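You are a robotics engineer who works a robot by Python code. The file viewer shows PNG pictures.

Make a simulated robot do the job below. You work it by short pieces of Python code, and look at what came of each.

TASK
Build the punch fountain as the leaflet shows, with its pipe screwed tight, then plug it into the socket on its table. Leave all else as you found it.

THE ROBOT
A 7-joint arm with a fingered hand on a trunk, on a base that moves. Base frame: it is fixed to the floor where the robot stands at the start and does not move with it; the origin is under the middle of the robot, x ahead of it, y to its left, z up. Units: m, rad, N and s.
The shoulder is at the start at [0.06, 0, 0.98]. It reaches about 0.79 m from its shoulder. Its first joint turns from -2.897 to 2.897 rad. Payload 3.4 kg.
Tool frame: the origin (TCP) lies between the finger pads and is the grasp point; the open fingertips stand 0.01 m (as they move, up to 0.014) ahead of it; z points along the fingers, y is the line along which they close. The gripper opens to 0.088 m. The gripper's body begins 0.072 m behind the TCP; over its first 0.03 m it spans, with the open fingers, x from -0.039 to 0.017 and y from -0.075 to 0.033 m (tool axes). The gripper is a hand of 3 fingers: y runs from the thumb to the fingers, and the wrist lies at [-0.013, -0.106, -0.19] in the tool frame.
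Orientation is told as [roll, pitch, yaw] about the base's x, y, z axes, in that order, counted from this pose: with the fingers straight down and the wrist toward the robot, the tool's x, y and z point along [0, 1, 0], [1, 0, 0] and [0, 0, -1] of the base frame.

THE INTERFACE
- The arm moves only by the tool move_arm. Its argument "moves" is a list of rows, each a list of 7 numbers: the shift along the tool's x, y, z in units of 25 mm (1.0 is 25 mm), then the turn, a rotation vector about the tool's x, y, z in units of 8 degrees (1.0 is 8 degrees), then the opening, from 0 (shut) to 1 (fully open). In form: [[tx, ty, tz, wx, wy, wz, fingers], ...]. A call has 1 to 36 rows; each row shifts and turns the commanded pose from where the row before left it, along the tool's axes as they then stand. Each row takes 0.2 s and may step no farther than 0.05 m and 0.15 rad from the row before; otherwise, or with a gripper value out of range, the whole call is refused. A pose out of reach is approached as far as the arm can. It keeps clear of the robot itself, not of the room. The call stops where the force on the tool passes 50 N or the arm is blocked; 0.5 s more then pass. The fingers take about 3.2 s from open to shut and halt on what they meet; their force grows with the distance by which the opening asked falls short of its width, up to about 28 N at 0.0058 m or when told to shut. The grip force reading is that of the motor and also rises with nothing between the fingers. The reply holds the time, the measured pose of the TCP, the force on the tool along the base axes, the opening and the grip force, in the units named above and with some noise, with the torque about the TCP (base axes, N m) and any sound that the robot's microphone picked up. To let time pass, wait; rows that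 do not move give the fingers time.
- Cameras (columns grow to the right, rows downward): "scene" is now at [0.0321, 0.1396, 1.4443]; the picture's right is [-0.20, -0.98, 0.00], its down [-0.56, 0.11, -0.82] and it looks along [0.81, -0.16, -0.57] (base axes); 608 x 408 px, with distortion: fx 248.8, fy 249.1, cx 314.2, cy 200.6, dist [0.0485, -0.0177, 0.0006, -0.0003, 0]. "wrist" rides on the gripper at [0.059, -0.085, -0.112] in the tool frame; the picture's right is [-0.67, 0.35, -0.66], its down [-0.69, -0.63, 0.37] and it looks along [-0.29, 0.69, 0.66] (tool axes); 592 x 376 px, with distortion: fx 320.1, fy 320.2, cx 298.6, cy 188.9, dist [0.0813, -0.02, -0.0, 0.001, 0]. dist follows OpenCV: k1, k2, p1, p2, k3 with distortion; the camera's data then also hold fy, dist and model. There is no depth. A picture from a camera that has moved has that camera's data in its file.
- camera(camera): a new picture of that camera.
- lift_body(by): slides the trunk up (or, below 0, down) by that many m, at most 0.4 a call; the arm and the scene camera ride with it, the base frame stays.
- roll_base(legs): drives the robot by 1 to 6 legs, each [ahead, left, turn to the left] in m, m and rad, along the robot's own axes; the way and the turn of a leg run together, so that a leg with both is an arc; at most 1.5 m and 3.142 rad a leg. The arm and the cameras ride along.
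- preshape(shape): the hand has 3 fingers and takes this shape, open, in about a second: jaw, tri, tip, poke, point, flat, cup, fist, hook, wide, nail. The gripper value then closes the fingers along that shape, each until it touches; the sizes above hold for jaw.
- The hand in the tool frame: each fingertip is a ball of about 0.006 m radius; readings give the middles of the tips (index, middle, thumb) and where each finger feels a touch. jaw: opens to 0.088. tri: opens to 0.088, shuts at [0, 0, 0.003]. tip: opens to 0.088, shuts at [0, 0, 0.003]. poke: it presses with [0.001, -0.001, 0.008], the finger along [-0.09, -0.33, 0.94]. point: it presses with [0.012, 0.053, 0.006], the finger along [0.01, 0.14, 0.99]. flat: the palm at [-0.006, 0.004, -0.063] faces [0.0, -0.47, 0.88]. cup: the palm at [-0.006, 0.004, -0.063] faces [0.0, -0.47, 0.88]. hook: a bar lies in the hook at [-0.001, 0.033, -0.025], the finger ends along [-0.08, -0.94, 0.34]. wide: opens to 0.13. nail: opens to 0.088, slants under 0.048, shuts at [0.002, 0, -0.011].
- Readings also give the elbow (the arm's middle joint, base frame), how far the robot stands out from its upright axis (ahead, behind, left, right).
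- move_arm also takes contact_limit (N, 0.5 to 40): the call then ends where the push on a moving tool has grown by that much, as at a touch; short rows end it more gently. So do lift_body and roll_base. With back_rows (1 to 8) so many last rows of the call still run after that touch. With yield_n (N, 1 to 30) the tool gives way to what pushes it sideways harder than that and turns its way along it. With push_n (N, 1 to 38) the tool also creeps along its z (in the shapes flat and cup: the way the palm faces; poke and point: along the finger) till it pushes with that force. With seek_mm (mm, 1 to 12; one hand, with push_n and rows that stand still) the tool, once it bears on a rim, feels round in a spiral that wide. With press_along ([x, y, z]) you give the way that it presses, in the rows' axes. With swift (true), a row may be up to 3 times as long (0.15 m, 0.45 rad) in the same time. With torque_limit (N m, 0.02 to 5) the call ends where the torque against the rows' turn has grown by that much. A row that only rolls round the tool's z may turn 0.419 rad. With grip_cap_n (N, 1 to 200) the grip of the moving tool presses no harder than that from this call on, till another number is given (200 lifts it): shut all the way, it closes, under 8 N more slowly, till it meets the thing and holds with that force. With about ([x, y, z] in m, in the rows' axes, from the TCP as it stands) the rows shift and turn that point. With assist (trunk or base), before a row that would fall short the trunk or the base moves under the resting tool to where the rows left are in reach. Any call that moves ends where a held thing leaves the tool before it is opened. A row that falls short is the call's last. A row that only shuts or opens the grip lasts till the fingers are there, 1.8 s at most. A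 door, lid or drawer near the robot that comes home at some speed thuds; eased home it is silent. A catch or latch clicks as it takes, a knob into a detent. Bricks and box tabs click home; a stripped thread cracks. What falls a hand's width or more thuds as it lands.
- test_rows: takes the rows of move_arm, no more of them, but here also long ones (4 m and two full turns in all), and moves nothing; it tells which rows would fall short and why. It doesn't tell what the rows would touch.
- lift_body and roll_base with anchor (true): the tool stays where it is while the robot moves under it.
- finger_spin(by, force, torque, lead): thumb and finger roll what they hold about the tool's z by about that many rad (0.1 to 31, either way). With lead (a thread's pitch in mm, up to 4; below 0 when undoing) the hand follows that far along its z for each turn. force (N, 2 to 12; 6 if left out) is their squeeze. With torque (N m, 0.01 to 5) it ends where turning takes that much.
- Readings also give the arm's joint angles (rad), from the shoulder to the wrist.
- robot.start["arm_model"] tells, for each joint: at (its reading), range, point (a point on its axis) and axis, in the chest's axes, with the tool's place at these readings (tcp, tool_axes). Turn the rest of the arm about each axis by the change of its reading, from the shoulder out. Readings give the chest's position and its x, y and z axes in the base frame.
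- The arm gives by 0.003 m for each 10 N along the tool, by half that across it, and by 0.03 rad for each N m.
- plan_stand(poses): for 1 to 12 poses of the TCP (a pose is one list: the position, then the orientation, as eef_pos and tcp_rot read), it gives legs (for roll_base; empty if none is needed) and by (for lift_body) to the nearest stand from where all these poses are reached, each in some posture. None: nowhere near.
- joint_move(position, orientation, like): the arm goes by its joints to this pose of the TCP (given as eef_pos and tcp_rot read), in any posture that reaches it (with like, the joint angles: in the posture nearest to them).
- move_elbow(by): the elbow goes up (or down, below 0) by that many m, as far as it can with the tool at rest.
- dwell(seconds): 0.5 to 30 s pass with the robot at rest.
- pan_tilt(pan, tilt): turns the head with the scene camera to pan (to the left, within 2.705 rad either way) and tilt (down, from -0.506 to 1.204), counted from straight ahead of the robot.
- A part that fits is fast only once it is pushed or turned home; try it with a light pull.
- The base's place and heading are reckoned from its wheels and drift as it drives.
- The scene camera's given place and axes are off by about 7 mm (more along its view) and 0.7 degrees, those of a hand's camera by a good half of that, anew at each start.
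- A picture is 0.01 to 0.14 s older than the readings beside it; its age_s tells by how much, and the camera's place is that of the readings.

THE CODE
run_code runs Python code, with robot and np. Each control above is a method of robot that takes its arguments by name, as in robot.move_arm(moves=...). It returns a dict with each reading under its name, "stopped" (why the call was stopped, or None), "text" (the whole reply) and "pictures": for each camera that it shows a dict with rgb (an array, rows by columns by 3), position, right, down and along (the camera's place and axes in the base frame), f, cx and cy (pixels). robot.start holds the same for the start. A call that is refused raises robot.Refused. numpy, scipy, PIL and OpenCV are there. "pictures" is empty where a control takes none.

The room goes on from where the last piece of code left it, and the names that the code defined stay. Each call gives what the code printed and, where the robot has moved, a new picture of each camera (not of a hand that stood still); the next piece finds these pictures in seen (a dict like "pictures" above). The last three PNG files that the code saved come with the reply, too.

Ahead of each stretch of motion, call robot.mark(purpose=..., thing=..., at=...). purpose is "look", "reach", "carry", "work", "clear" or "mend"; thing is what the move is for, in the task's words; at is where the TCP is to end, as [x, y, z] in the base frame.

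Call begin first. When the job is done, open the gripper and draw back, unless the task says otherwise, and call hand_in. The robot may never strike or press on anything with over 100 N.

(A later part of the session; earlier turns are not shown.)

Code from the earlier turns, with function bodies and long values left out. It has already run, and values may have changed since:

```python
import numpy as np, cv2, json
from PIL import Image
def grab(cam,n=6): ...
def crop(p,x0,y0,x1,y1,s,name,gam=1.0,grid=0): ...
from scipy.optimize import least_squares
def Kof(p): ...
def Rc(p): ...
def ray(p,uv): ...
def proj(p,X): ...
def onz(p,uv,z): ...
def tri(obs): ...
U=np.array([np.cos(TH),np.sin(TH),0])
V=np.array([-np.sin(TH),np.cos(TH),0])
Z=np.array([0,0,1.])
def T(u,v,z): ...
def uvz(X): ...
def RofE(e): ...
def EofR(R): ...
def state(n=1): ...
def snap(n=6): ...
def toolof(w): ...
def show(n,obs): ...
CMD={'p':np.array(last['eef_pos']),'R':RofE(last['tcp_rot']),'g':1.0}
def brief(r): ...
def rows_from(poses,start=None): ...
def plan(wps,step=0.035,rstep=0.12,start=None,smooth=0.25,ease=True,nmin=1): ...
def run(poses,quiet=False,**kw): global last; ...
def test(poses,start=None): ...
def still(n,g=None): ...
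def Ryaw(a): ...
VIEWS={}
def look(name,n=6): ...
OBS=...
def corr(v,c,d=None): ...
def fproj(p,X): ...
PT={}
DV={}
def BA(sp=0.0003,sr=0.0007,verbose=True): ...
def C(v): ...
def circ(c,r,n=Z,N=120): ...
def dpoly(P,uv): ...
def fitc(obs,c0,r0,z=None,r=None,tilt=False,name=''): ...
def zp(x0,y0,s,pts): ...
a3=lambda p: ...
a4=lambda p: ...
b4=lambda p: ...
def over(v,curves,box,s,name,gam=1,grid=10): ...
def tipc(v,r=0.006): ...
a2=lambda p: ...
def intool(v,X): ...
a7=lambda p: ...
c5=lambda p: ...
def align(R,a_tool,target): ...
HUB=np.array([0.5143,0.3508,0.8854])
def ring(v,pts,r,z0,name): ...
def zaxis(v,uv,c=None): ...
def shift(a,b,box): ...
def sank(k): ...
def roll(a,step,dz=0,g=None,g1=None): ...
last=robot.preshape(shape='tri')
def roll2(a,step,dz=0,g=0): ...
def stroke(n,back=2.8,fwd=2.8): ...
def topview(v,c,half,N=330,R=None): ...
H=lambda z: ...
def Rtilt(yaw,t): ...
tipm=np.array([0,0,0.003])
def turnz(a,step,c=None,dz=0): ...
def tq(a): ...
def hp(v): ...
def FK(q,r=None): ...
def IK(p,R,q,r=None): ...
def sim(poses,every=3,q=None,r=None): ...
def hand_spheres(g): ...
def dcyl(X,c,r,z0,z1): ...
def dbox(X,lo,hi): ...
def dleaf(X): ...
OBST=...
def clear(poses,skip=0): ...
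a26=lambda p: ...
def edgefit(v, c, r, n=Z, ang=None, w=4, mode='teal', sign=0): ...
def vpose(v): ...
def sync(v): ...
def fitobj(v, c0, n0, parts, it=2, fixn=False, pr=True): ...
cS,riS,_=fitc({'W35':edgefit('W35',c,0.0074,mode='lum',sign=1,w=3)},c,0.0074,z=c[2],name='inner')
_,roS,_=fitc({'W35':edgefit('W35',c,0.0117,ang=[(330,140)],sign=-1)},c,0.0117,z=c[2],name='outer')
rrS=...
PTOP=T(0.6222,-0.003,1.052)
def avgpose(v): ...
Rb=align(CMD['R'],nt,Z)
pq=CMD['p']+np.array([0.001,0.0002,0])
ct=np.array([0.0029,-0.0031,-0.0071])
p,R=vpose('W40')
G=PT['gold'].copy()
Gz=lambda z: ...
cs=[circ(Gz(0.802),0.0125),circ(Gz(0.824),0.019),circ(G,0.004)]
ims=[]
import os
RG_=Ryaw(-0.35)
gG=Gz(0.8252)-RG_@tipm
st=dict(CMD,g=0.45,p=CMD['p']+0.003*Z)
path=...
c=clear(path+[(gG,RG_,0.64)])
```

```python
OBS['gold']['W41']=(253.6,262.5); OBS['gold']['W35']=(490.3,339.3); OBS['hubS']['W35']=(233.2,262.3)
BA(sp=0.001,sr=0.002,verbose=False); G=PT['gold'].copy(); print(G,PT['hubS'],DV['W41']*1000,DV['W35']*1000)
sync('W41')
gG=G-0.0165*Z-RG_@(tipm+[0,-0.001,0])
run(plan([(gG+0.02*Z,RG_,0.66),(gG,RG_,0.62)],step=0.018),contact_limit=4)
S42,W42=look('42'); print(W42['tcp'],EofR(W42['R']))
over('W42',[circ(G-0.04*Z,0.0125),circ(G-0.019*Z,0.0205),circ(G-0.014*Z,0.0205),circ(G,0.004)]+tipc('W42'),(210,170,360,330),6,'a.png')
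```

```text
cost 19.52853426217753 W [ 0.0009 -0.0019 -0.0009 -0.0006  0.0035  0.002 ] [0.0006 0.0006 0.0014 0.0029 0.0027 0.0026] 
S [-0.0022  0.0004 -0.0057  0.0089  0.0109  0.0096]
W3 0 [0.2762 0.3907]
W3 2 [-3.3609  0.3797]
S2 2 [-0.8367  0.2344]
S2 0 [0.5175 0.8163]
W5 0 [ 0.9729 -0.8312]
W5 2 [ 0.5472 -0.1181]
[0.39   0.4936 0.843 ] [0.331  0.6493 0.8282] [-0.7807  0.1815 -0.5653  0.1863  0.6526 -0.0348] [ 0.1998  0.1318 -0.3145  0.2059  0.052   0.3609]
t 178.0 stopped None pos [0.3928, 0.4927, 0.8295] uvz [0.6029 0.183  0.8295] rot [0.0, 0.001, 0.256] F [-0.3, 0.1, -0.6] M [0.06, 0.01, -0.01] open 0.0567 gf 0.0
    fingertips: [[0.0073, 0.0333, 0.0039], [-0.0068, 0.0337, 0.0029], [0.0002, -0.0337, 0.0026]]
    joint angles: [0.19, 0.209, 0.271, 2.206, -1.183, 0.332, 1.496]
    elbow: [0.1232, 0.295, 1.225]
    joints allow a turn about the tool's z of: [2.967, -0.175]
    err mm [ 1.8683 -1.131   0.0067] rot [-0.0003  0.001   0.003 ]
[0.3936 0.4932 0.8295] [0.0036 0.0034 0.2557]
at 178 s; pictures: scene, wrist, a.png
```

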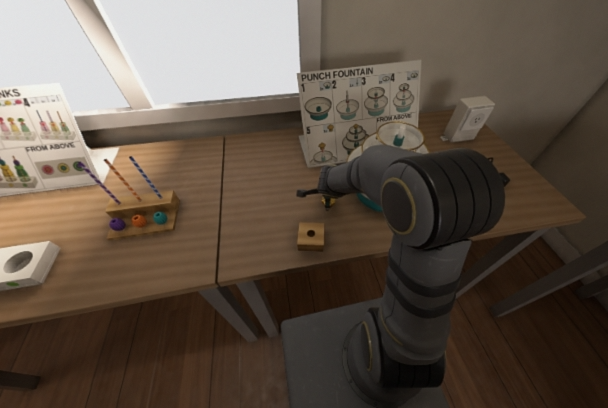

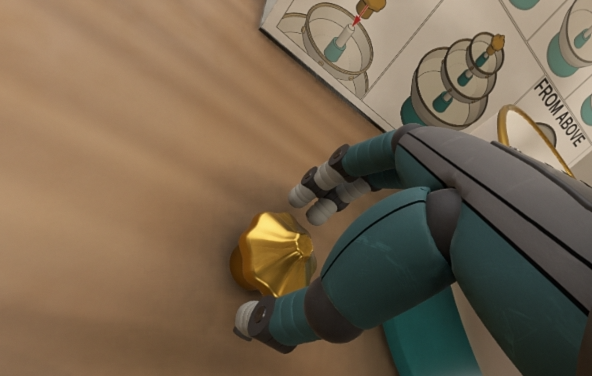

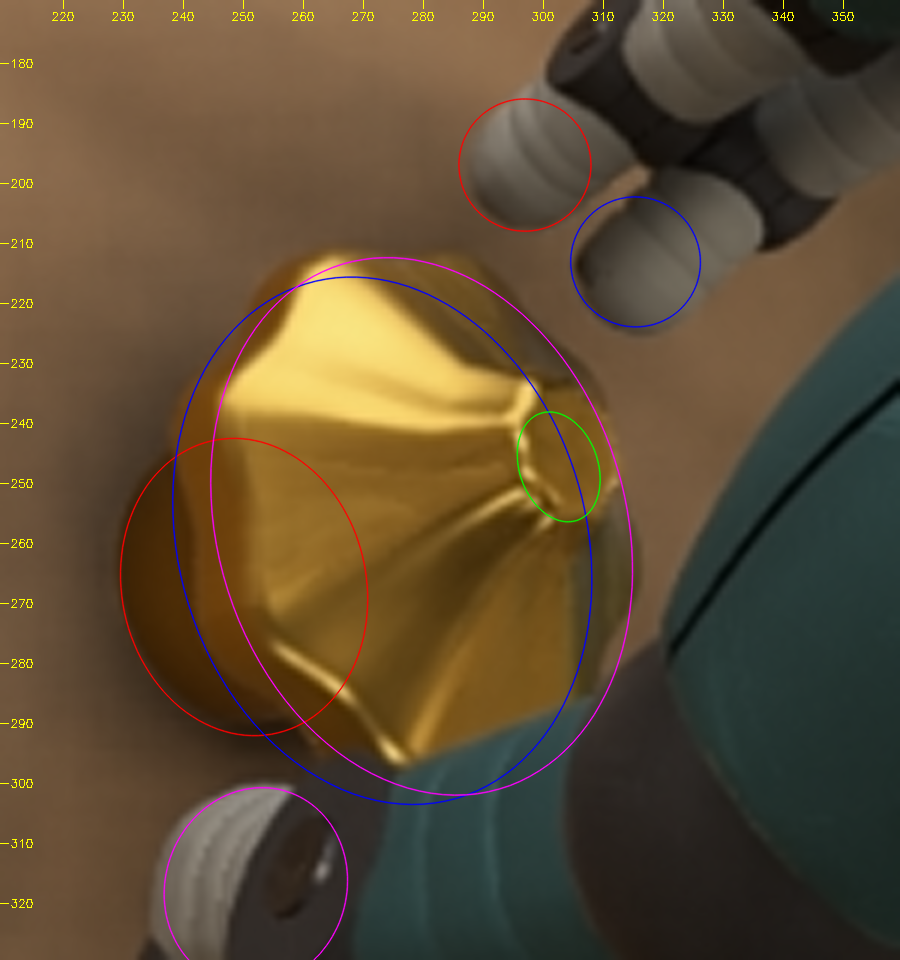

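```python
pq=CMD['p']+0.0005*RG_[:,0]
run([(pq,RG_,0.58)]+[(pq,RG_,0)]*4,grip_cap_n=12)
look('43')
if last['opening']>0.028:
    robot.mark(purpose="carry", thing="gold top", at=list(PTOP+0.01*Z))
    tp=PTOP+(0.0265+0.014)*Z
    path=plan([(pq+0.06*Z+0.005*V,None,0),(T(0.60,0.185,1.03),None,0),(T(0.612,0.10,1.11),None,0),(tp+0.015*Z+0.015*V,None,0),(tp,None,0)],step=0.03,smooth=0.8)
    run(path); look('44')
    im=np.hstack([crop(VIEWS[f'W{k}'],215,180,335,320,6,None,1,10) for k in ('43','44')]); Image.fromarray(im).save('a.png')
    over('S44',[[HUB,H(1.11)]],(370,80,440,160),12,'b.png',0.7)
```

```text
t 180.5 stopped None pos [0.3942, 0.4933, 0.8288] uvz [0.6044 0.1827 0.8288] rot [0.002, 0.001, 0.256] F [-0.2, -0.2, -0.3] M [0.01, 0.02, 0.02] open 0.0324 gf 8.5
    mean force: [-0.07, 0.06, 0.29]
    fingertips: [[0.0065, 0.0227, 0.0048], [-0.0071, 0.021, 0.0032], [-0.0002, -0.0245, 0.0027]]
    touch: [[0.0059, 0.0189, 0.0043], [-0.0055, 0.0175, 0.0047], [0.0002, -0.0207, 0.0046]]
    joint angles: [0.19, 0.211, 0.271, 2.204, -1.185, 0.33, 1.494]
    elbow: [0.1242, 0.2904, 1.2257]
    joints allow a turn about the tool's z of: [2.967, -0.175]
    err mm [ 3.3934 -1.0151 -0.6933] rot [0.0017 0.0015 0.003 ]
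t 184.3 stopped None pos [0.518, 0.3479, 1.0936] uvz [ 0.6239 -0.0072  1.0936] rot [0.002, 0.001, 0.256] F [-0.3, 0.4, 0.2] M [0.0, -0.02, 0.03] open 0.0321 gf 8.5
    fingertips: [[0.0068, 0.0222, 0.0042], [-0.0071, 0.021, 0.0032], [0.0016, -0.025, 0.0028]]
    touch: [[0.0064, 0.0184, 0.0049], [-0.0065, 0.0169, 0.0042], [0.0008, -0.0209, 0.0033]]
    joint angles: [0.496, 0.127, 0.033, 1.391, 0.065, 0.981, -0.112]
    elbow: [0.1162, 0.2586, 1.2314]
    joints allow a turn about the tool's z of: [1.571, -1.222]
    err mm [ 3.8311 -2.4886  1.1   ] rot [0.0017 0.0015 0.003 ]
at 184 s; pictures: scene, wrist, a.png, b.png
```

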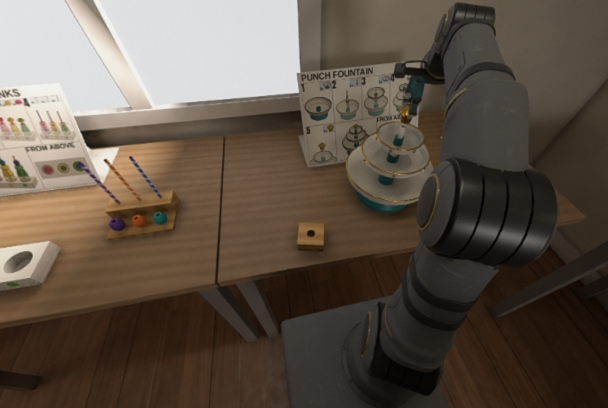

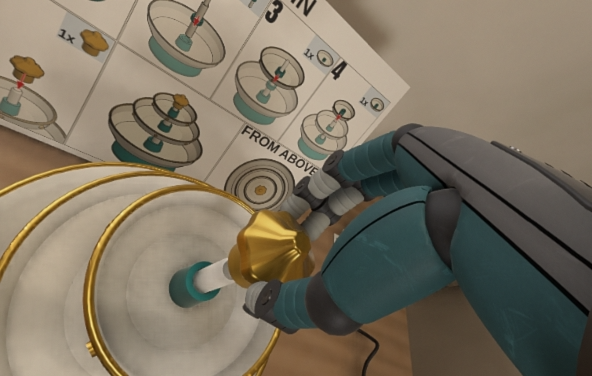

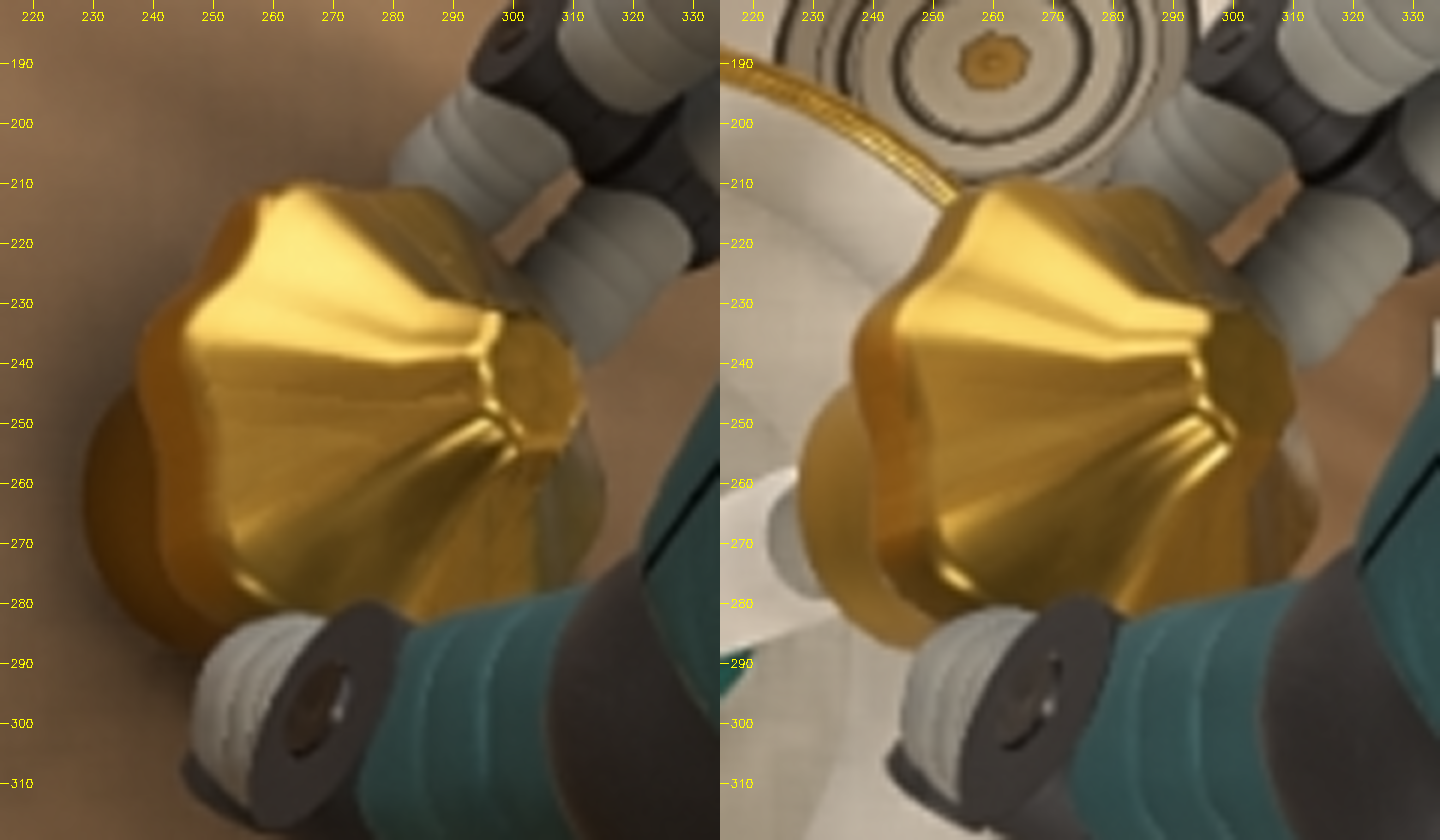

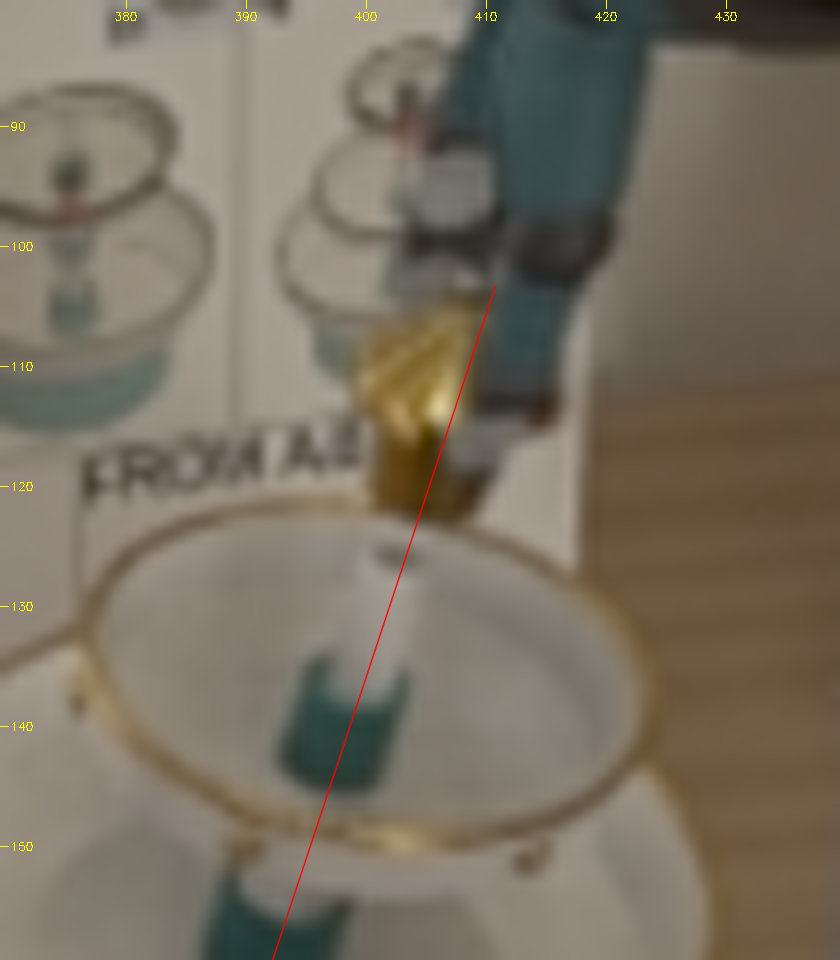

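```python
p,R=vpose('W44'); print(p)
a44=lambda q:zp(215,180,6,[(x-720,y) for x,y in q])
slv=a44([(797,490),(803,440),(825,405),(850,385),(803,550),(825,600),(860,635),(895,648)])
sb,_,_=fitc({'W44':slv},p-0.026*Z,0.0125,z=p[2]-0.026,name='sleeve'); print(R.T@(sb-p))
sb2,_,_=fitc({'W44':slv},p-0.026*Z,0.0125,r=0.0125,name='sleeve r'); print(R.T@(sb2-p))
print('top',R.T@(onz(C('W44'),(302,242.3),p[2]+0.014)-p))
pt_,_,_=fitc({'W44':a44([(766,535),(772,500),(792,480),(773,568),(795,592),(815,598)])},PTOP,0.0057,z=1.052,r=0.0056,name='pipe top')
ch,_,_=fitc({'W44':edgefit('W44',H(1.0262),rrS,ang=[(70,215),(290,320)],mode='gold',w=9)},H(1.026),rrS,r=rrS,name='S rim')
print(uvz(sb-pt_))
over('W44',[circ(sb,0.0125),circ(pt_,0.0056),circ(np.r_[pt_[:2],1.021],roS),circ(ch,rrS)],(70,170,330,376),5,'a.png')
```

```text
[0.5189 0.3488 1.0947]
sleeve c [0.5143 0.3515 1.0687] uvz [ 0.6229 -0.0021  1.0687] r 0.01198 n [0. 0. 1.] rms 0.28
[ 0.0037 -0.0038  0.026 ]
sleeve r c [0.4237 0.3857 1.1859] uvz [0.5677 0.0774 1.1859] r 0.0125 n [0. 0. 1.] rms 4.34
[ 0.06   -0.0831 -0.0908]
top [ 0.003  -0.0022 -0.014 ]
pipe top c [0.5151 0.3521 1.052 ] uvz [ 0.624  -0.0021  1.052 ] r 0.0056 n [0. 0. 1.] rms 0.13
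S rim c [0.5142 0.3519 1.0269] uvz [ 0.6231 -0.0018  1.0269] r 0.05906 n [0. 0. 1.] rms 0.75
[-0.0011  0.      0.0167]
at 184 s; pictures: a.png
```

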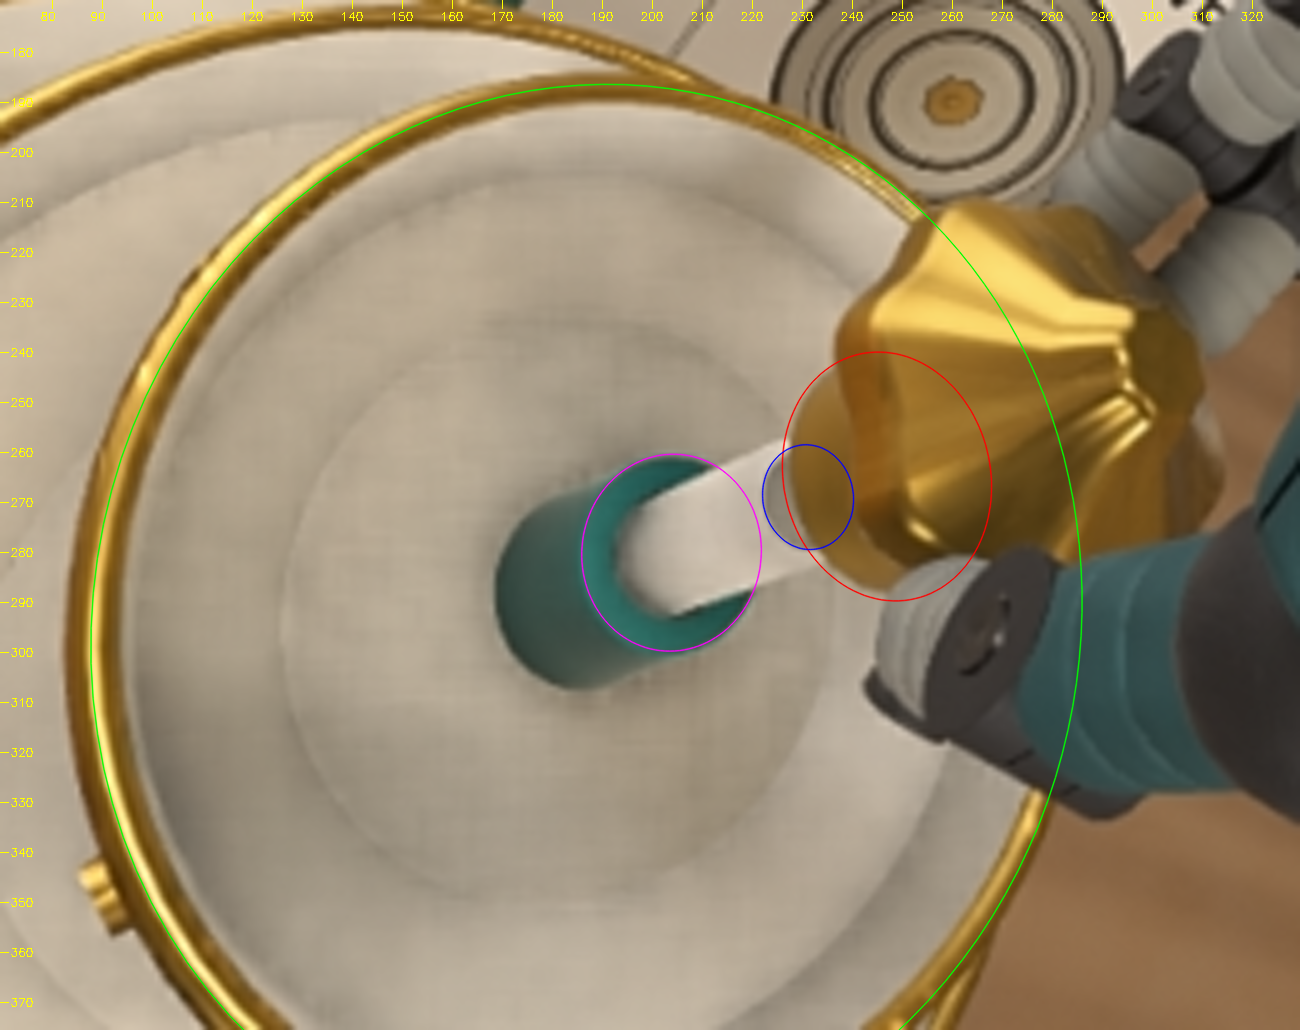

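```python
pq=CMD['p']+0.0003*U
sbt=R.T@(sb-p)
run([(pq-z*Z,CMD['R'],0) for z in [0.004,0.008,0.012]+list(np.arange(0.014,0.043,0.002))],contact_limit=5,grip_cap_n=16)
look('45'); p,R=vpose('W45'); print(uvz(p+R@sbt-PTOP))
crop(VIEWS['W45'],190,180,340,320,6,'a.png',1,10)
crop(VIEWS['S45'],370,90,440,160,12,'b.png',0.7,10)
```

```text
t 187.9 stopped stopped in row 15: the force on the tool changed by as much as was asked; the commanded pose now lies on the row's line, as far along as the tool got pos [0.5173, 0.3501, 1.0627] uvz [ 0.6246 -0.005   1.0627] rot [0.0, 0.0, 0.256] F [0.0, 1.1, 1.9] M [0.0, 0.01, 0.03] open 0.0316 gf 15.4
    fingertips: [[0.0068, 0.0222, 0.0033], [-0.0078, 0.02, 0.0036], [-0.0002, -0.024, 0.0027]]
    touch: [[0.0061, 0.0191, 0.0043], [-0.0071, 0.0182, 0.0052], [-0.0003, -0.021, 0.0029]]
    joint angles: [0.49, 0.112, 0.031, 1.513, 0.068, 0.874, -0.117]
    elbow: [0.1116, 0.2606, 1.238]
    joints allow a turn about the tool's z of: [1.745, -1.396]
    stopped in row 15: the force on the tool changed by as much as was asked; the commanded pose now lies on the row's line, as far along as the tool got
    err mm [0. 0. 0.] rot [0. 0. 0.]
[ 0.0007  0.0027 -0.0155]
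at 188 s; pictures: scene, wrist, a.png, b.png
```

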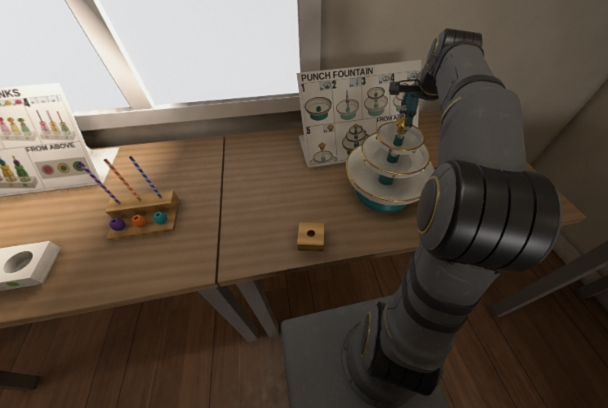

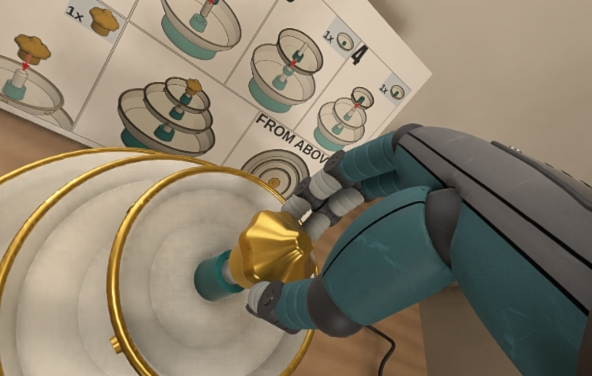

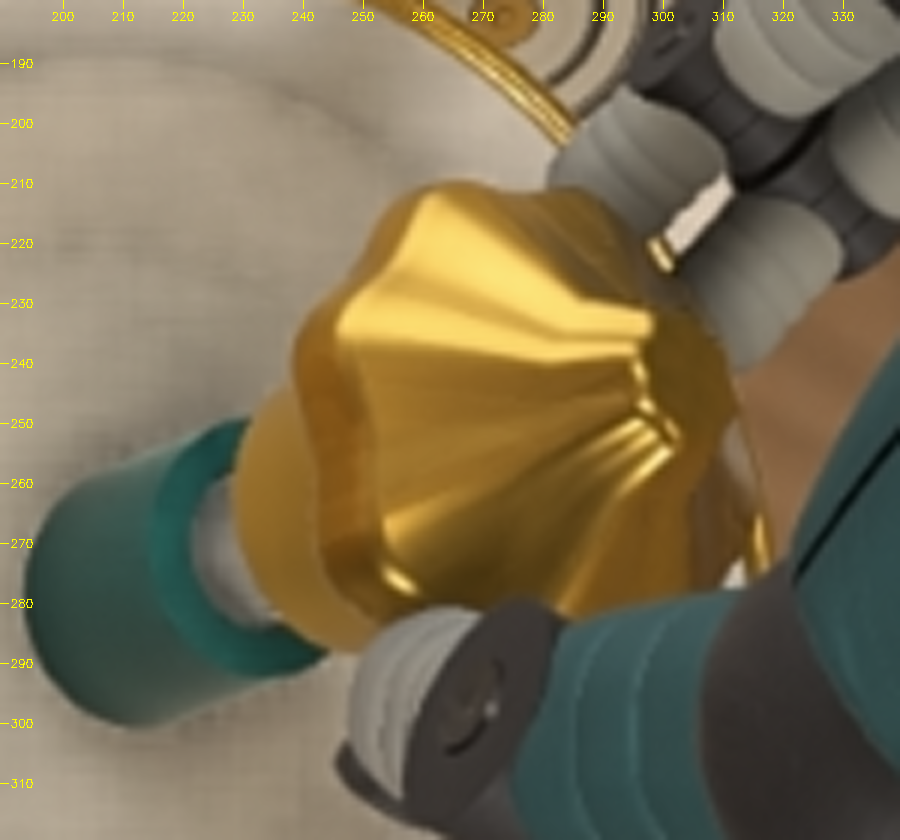

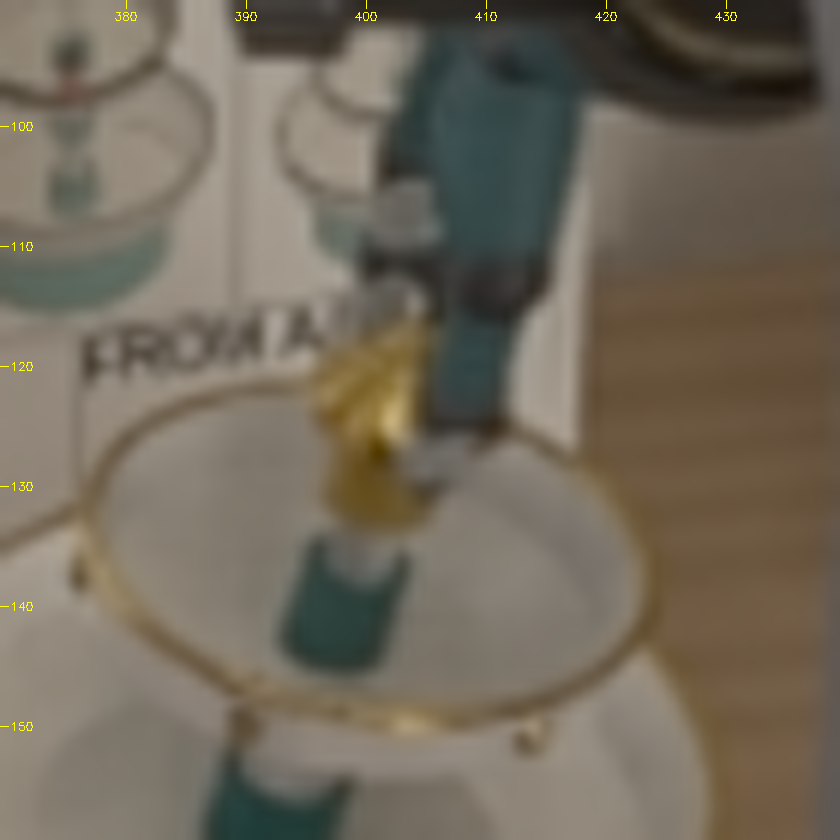

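```python
robot.mark(purpose="work", thing="gold top", at=list(CMD['p']))
CMD['R']=RG_; pq=CMD['p'].copy()
run([(pq-z*Z,CMD['R'],0) for z in (0.0015,0.003,0.0045,0.0045,0.0045)],grip_cap_n=20)
look('46'); p,R=vpose('W46'); print(uvz(p+R@sbt-PTOP))
im=np.hstack([crop(VIEWS[f'W{k}'],190,190,330,320,5,None,1,10) for k in ('45','46')]); Image.fromarray(im).save('a.png')
im=np.hstack([crop(VIEWS['W24'],60,50,210,160,5,None,0.7),crop(VIEWS['W12'],40,10,190,120,5,None,0.8)]); Image.fromarray(im).save('b.png')
```

```text
t 189.0 stopped None pos [0.5162, 0.3482, 1.0621] uvz [ 0.6226 -0.006   1.0621] rot [0.003, -0.002, 0.254] F [0.7, 0.8, 8.9] M [0.01, -0.04, 0.02] open 0.0303 gf 20.2
    mean force: [0.61, 0.83, 7.78]
    fingertips: [[0.0064, 0.023, 0.0026], [-0.0073, 0.0206, 0.0035], [0.0004, -0.0228, 0.0021]]
    touch: [[0.0061, 0.0207, 0.0036], [-0.0061, 0.0187, 0.0045], [-0.0006, -0.0194, 0.003]]
    joint angles: [0.494, 0.106, 0.03, 1.522, 0.072, 0.867, -0.122]
    elbow: [0.109, 0.2614, 1.2356]
    joints allow a turn about the tool's z of: [1.745, -1.571]
    err mm [-1.1 -1.9  3.9] rot [ 0.0034 -0.0012  0.001 ]
[-0.0005  0.0011 -0.0155]
at 189 s; pictures: scene, wrist, a.png, b.png
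```

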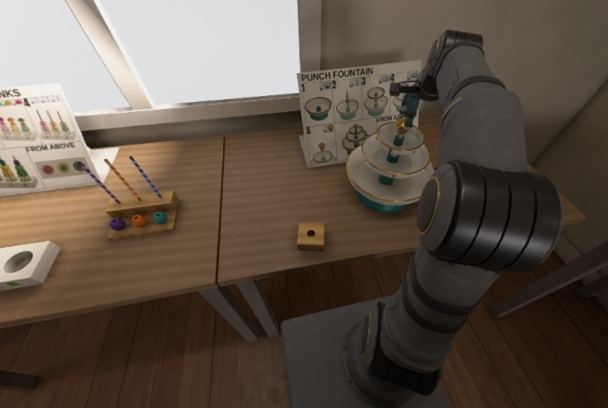

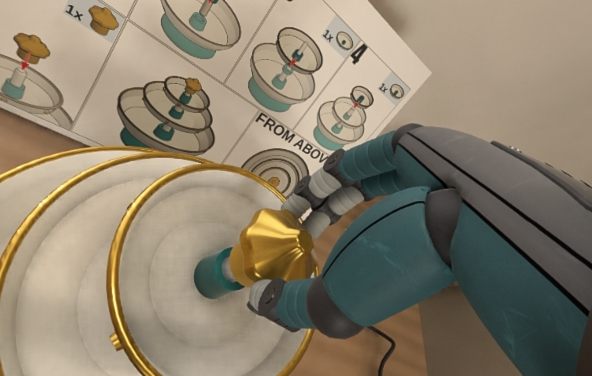

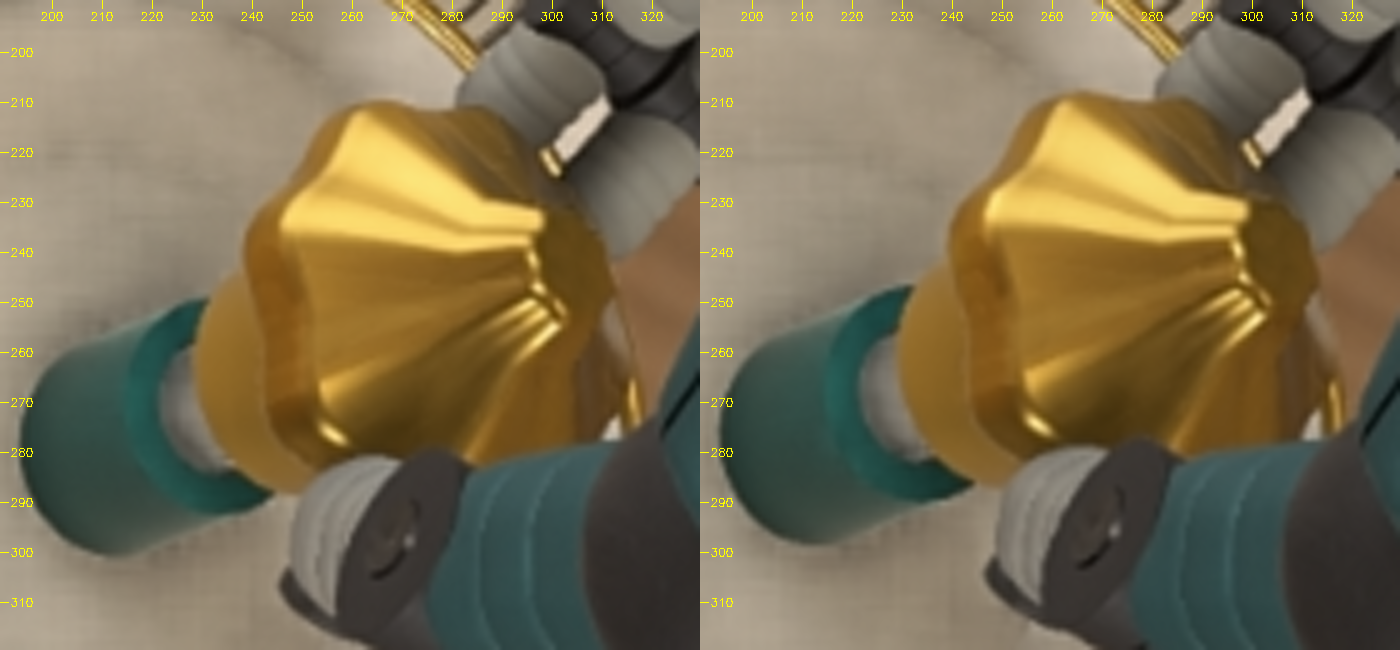

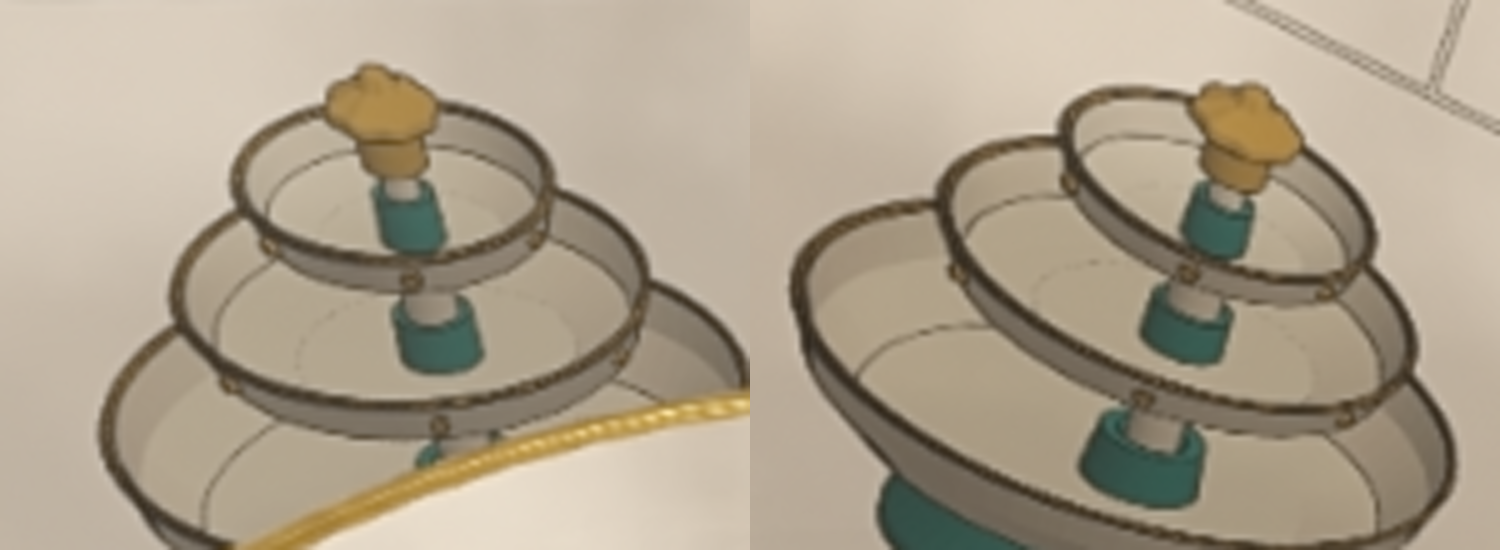

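```python
ims=[]
for v,(x,y) in (('W20',(240,92)),('W22',(189,93)),('W23',(166,96)),('W24',(142,98)),('W25',(118,101))):
    ims.append(crop(VIEWS[v],x-16,y-34,x+16,y+34,9,None,0.7))
Image.fromarray(np.hstack(ims)).save('a.png')
crop(VIEWS['W37'],0,135,110,215,10,'b.png',0.7)
a46=lambda q:zp(190,190,5,[(x-700,y) for x,y in q])
v='W46'
ch,_,_=fitc({v:edgefit(v,H(1.0262),rrS,ang=[(80,215),(290,320)],mode='gold',w=9)},H(1.026),rrS,r=rrS,name='S rim')
def zring(v,pts,c,r):
    s=least_squares(lambda z:dpoly(fproj(C(v),circ(np.r_[c[:2],z],r)),np.array(pts)),[c[2]],x_scale=0.001); return s.x.round(4),np.round(s.fun,1)
print('hub foot',zring(v,a46([(720,440),(730,395),(735,500),(770,535)]),np.r_[ch[:2],1.0],0.0122))
print('hub top',zring(v,a46([(825,390),(838,330),(840,455),(880,492)]),np.r_[ch[:2],1.02],roS))
print('hub top in',zring(v,a46([(858,395),(868,355),(872,438),(905,461)]),np.r_[ch[:2],1.02],riS))
print('sleeve',zring(v,a46([(897,360),(910,305),(910,425),(950,473)]),np.r_[ch[:2],1.036],0.012))
```

```text
S rim c [0.5146 0.3512 1.0263] uvz [ 0.623  -0.0025  1.0263] r 0.05906 n [0. 0. 1.] rms 0.86
hub foot (array([0.9987]), array([-0.2, -0.6,  0.3,  0.5]))
hub top (array([1.0213]), array([-0.3,  0.4,  0.2, -0.2]))
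hub top in (array([1.0212]), array([ 0. , -0.2,  0.2, -0.2]))
sleeve (array([1.0362]), array([-0.6, -1.1,  0.4,  1. ]))
at 189 s; pictures: a.png, b.png
```

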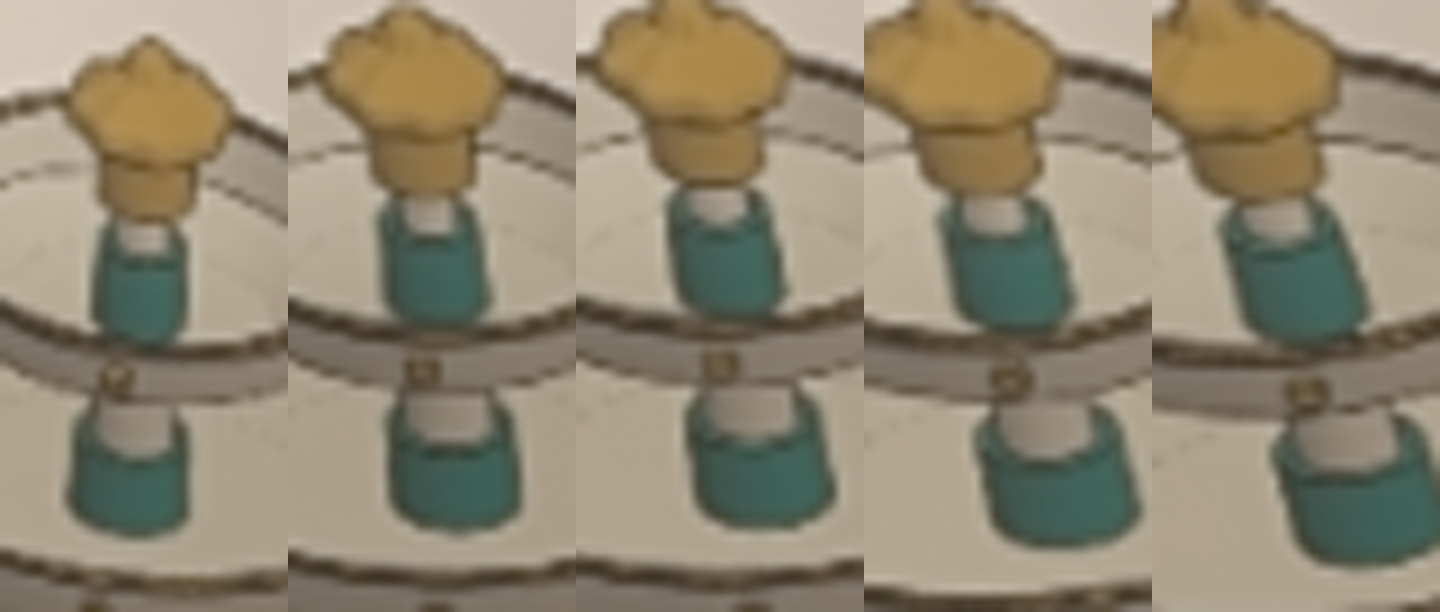

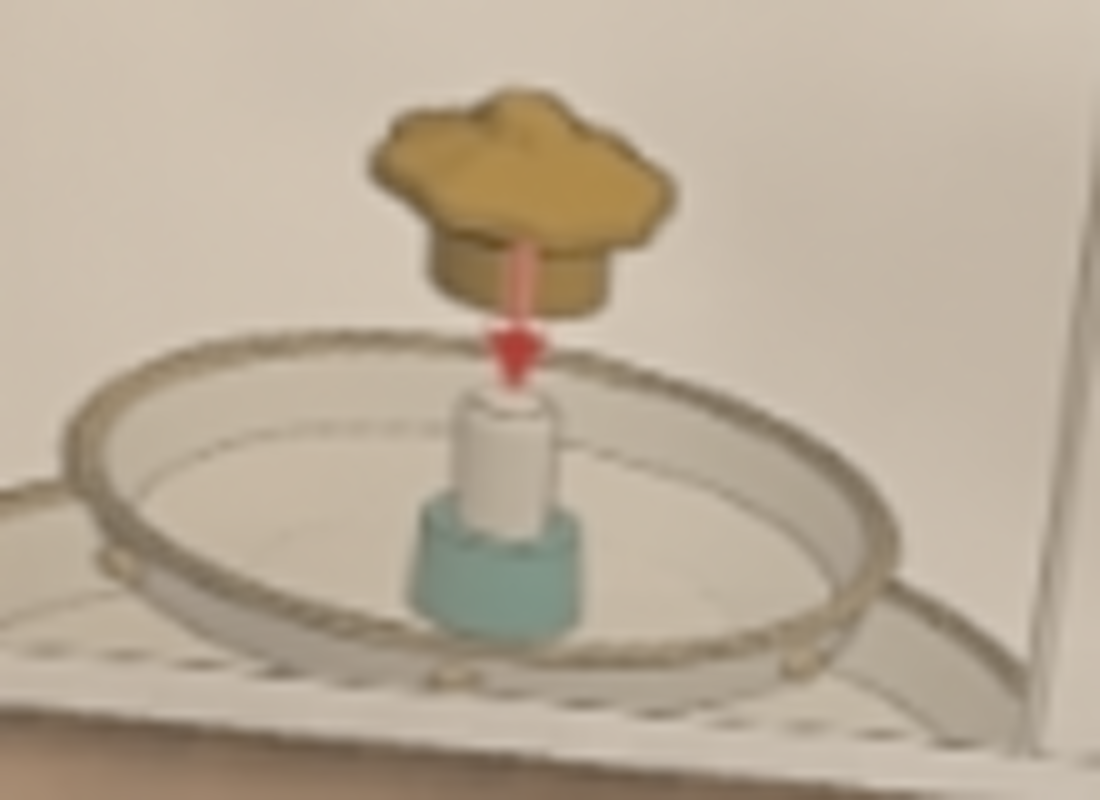

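```python
run([(pq+z*Z,CMD['R'],0) for z in (-0.001,0.0015,0.0025,0.0025,0.0025)])
look('47'); p,R=vpose('W47'); print(uvz(p+R@sbt-PTOP))
im=np.hstack([crop(VIEWS[f'W{k}'],190,190,330,320,5,None,1,10) for k in ('46','47')]); Image.fromarray(im).save('a.png')
```

```text
t 190.1 stopped None pos [0.5172, 0.3483, 1.0645] uvz [ 0.6235 -0.0064  1.0645] rot [0.001, 0.0, 0.256] F [-0.5, 1.8, -0.7] M [0.04, -0.03, 0.0] open 0.0302 gf 20.4
    mean force: [0.22, 1.18, -0.69]
    fingertips: [[0.0064, 0.023, 0.0026], [-0.0073, 0.0206, 0.0035], [0.0004, -0.0228, 0.0021]]
    touch: [[0.0056, 0.0199, 0.0043], [-0.0066, 0.0184, 0.004], [0.0007, -0.0204, 0.0037]]
    joint angles: [0.494, 0.108, 0.03, 1.51, 0.072, 0.883, -0.122]
    elbow: [0.1106, 0.259, 1.2335]
    joints allow a turn about the tool's z of: [1.745, -1.396]
    err mm [-0.1 -1.8 -0.7] rot [0.001  0.0003 0.003 ]
[-0.002   0.0015 -0.0145]
at 190 s; pictures: scene, wrist, a.png
```

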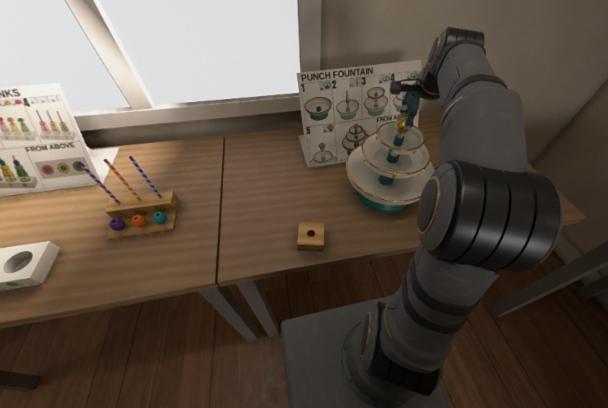

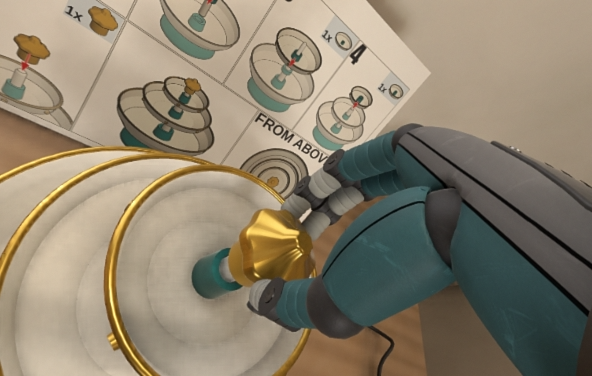

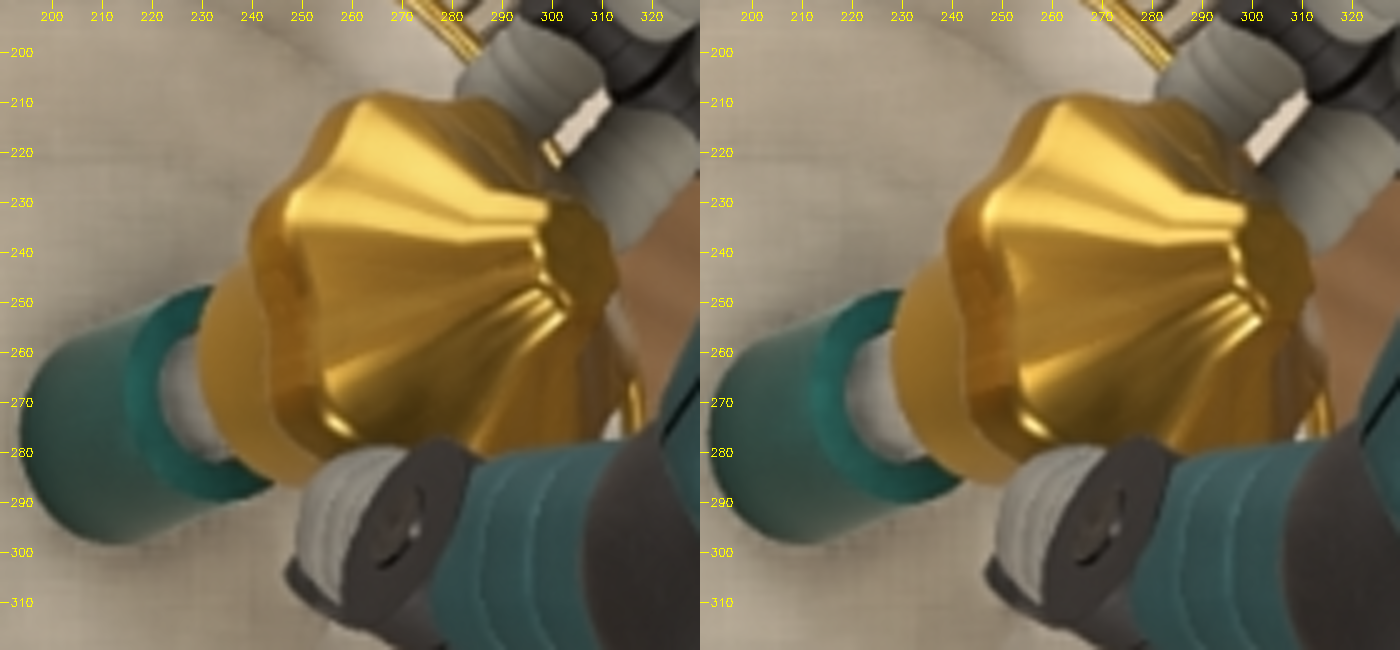

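```python
run([(pq-z*Z,CMD['R'],0) for z in (0.0,0.003,0.006,0.008,0.0095,0.0095,0.0095,0.0095)],grip_cap_n=26)
look('48'); p,R=vpose('W48'); print(uvz(p+R@sbt-PTOP))
im=np.hstack([crop(VIEWS[f'W{k}'],190,190,330,320,5,None,1,10) for k in ('46','48')]); Image.fromarray(im).save('a.png')
```

```text
t 191.8 stopped None pos [0.5176, 0.3485, 1.0599] uvz [ 0.624  -0.0065  1.0599] rot [0.0, -0.005, 0.255] F [0.7, 0.4, 15.9] M [0.01, 0.0, -0.02] open 0.029 gf 26.1
    mean force: [0.73, 0.28, 15.45]
    fingertips: [[0.0082, 0.0217, 0.0025], [-0.0073, 0.0206, 0.0035], [0.0, -0.0246, 0.0014]]
    touch: [[0.0074, 0.0186, 0.0033], [-0.0061, 0.018, 0.0031], [0.0006, -0.0214, 0.0037]]
    joint angles: [0.49, 0.108, 0.03, 1.527, 0.07, 0.857, -0.119]
    elbow: [0.1106, 0.259, 1.2335]
    joints allow a turn about the tool's z of: [1.745, -1.571]
    heard: snap
    err mm [ 0.3 -1.6  6.7] rot [ 0.0013 -0.0048  0.002 ]
[-0.0003  0.0013 -0.0177]
at 192 s; pictures: scene, wrist, a.png
```

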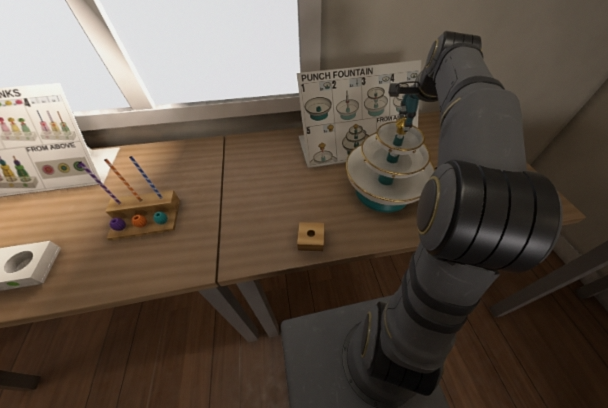

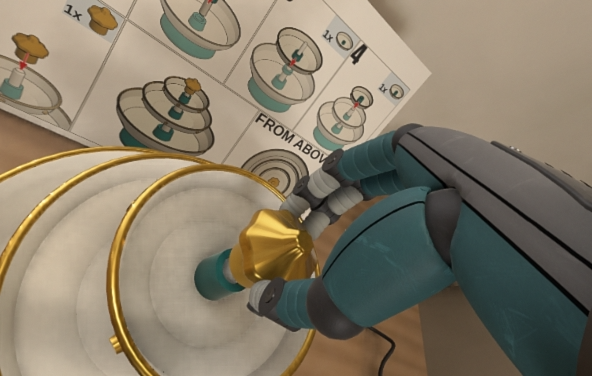

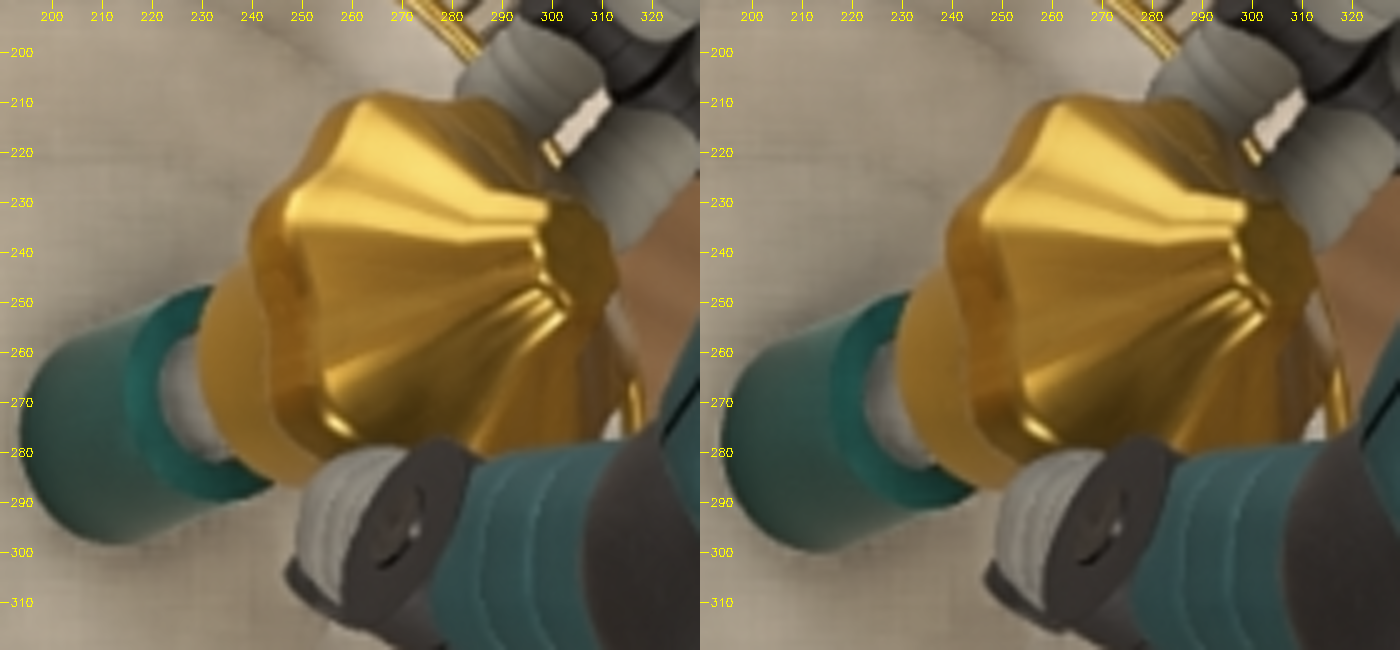

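```python
crop(VIEWS['W34'],230,15,400,290,4,'a.png',1,10)
crop(VIEWS['W22'],230,110,370,300,6,'b.png',1,10)
im=np.vstack([np.hstack([crop(VIEWS[k],245,205,325,280,8,None,0.5,10) for k in ('W27','W29')]),np.hstack([crop(VIEWS['W26'],180,245,260,320,8,None,0.5,10),crop(VIEWS['W30'],245,205,325,280,8,None,0.5,10)])]); Image.fromarray(im).save('c.png')
```

```text
at 192 s; pictures: a.png, b.png, c.png
```

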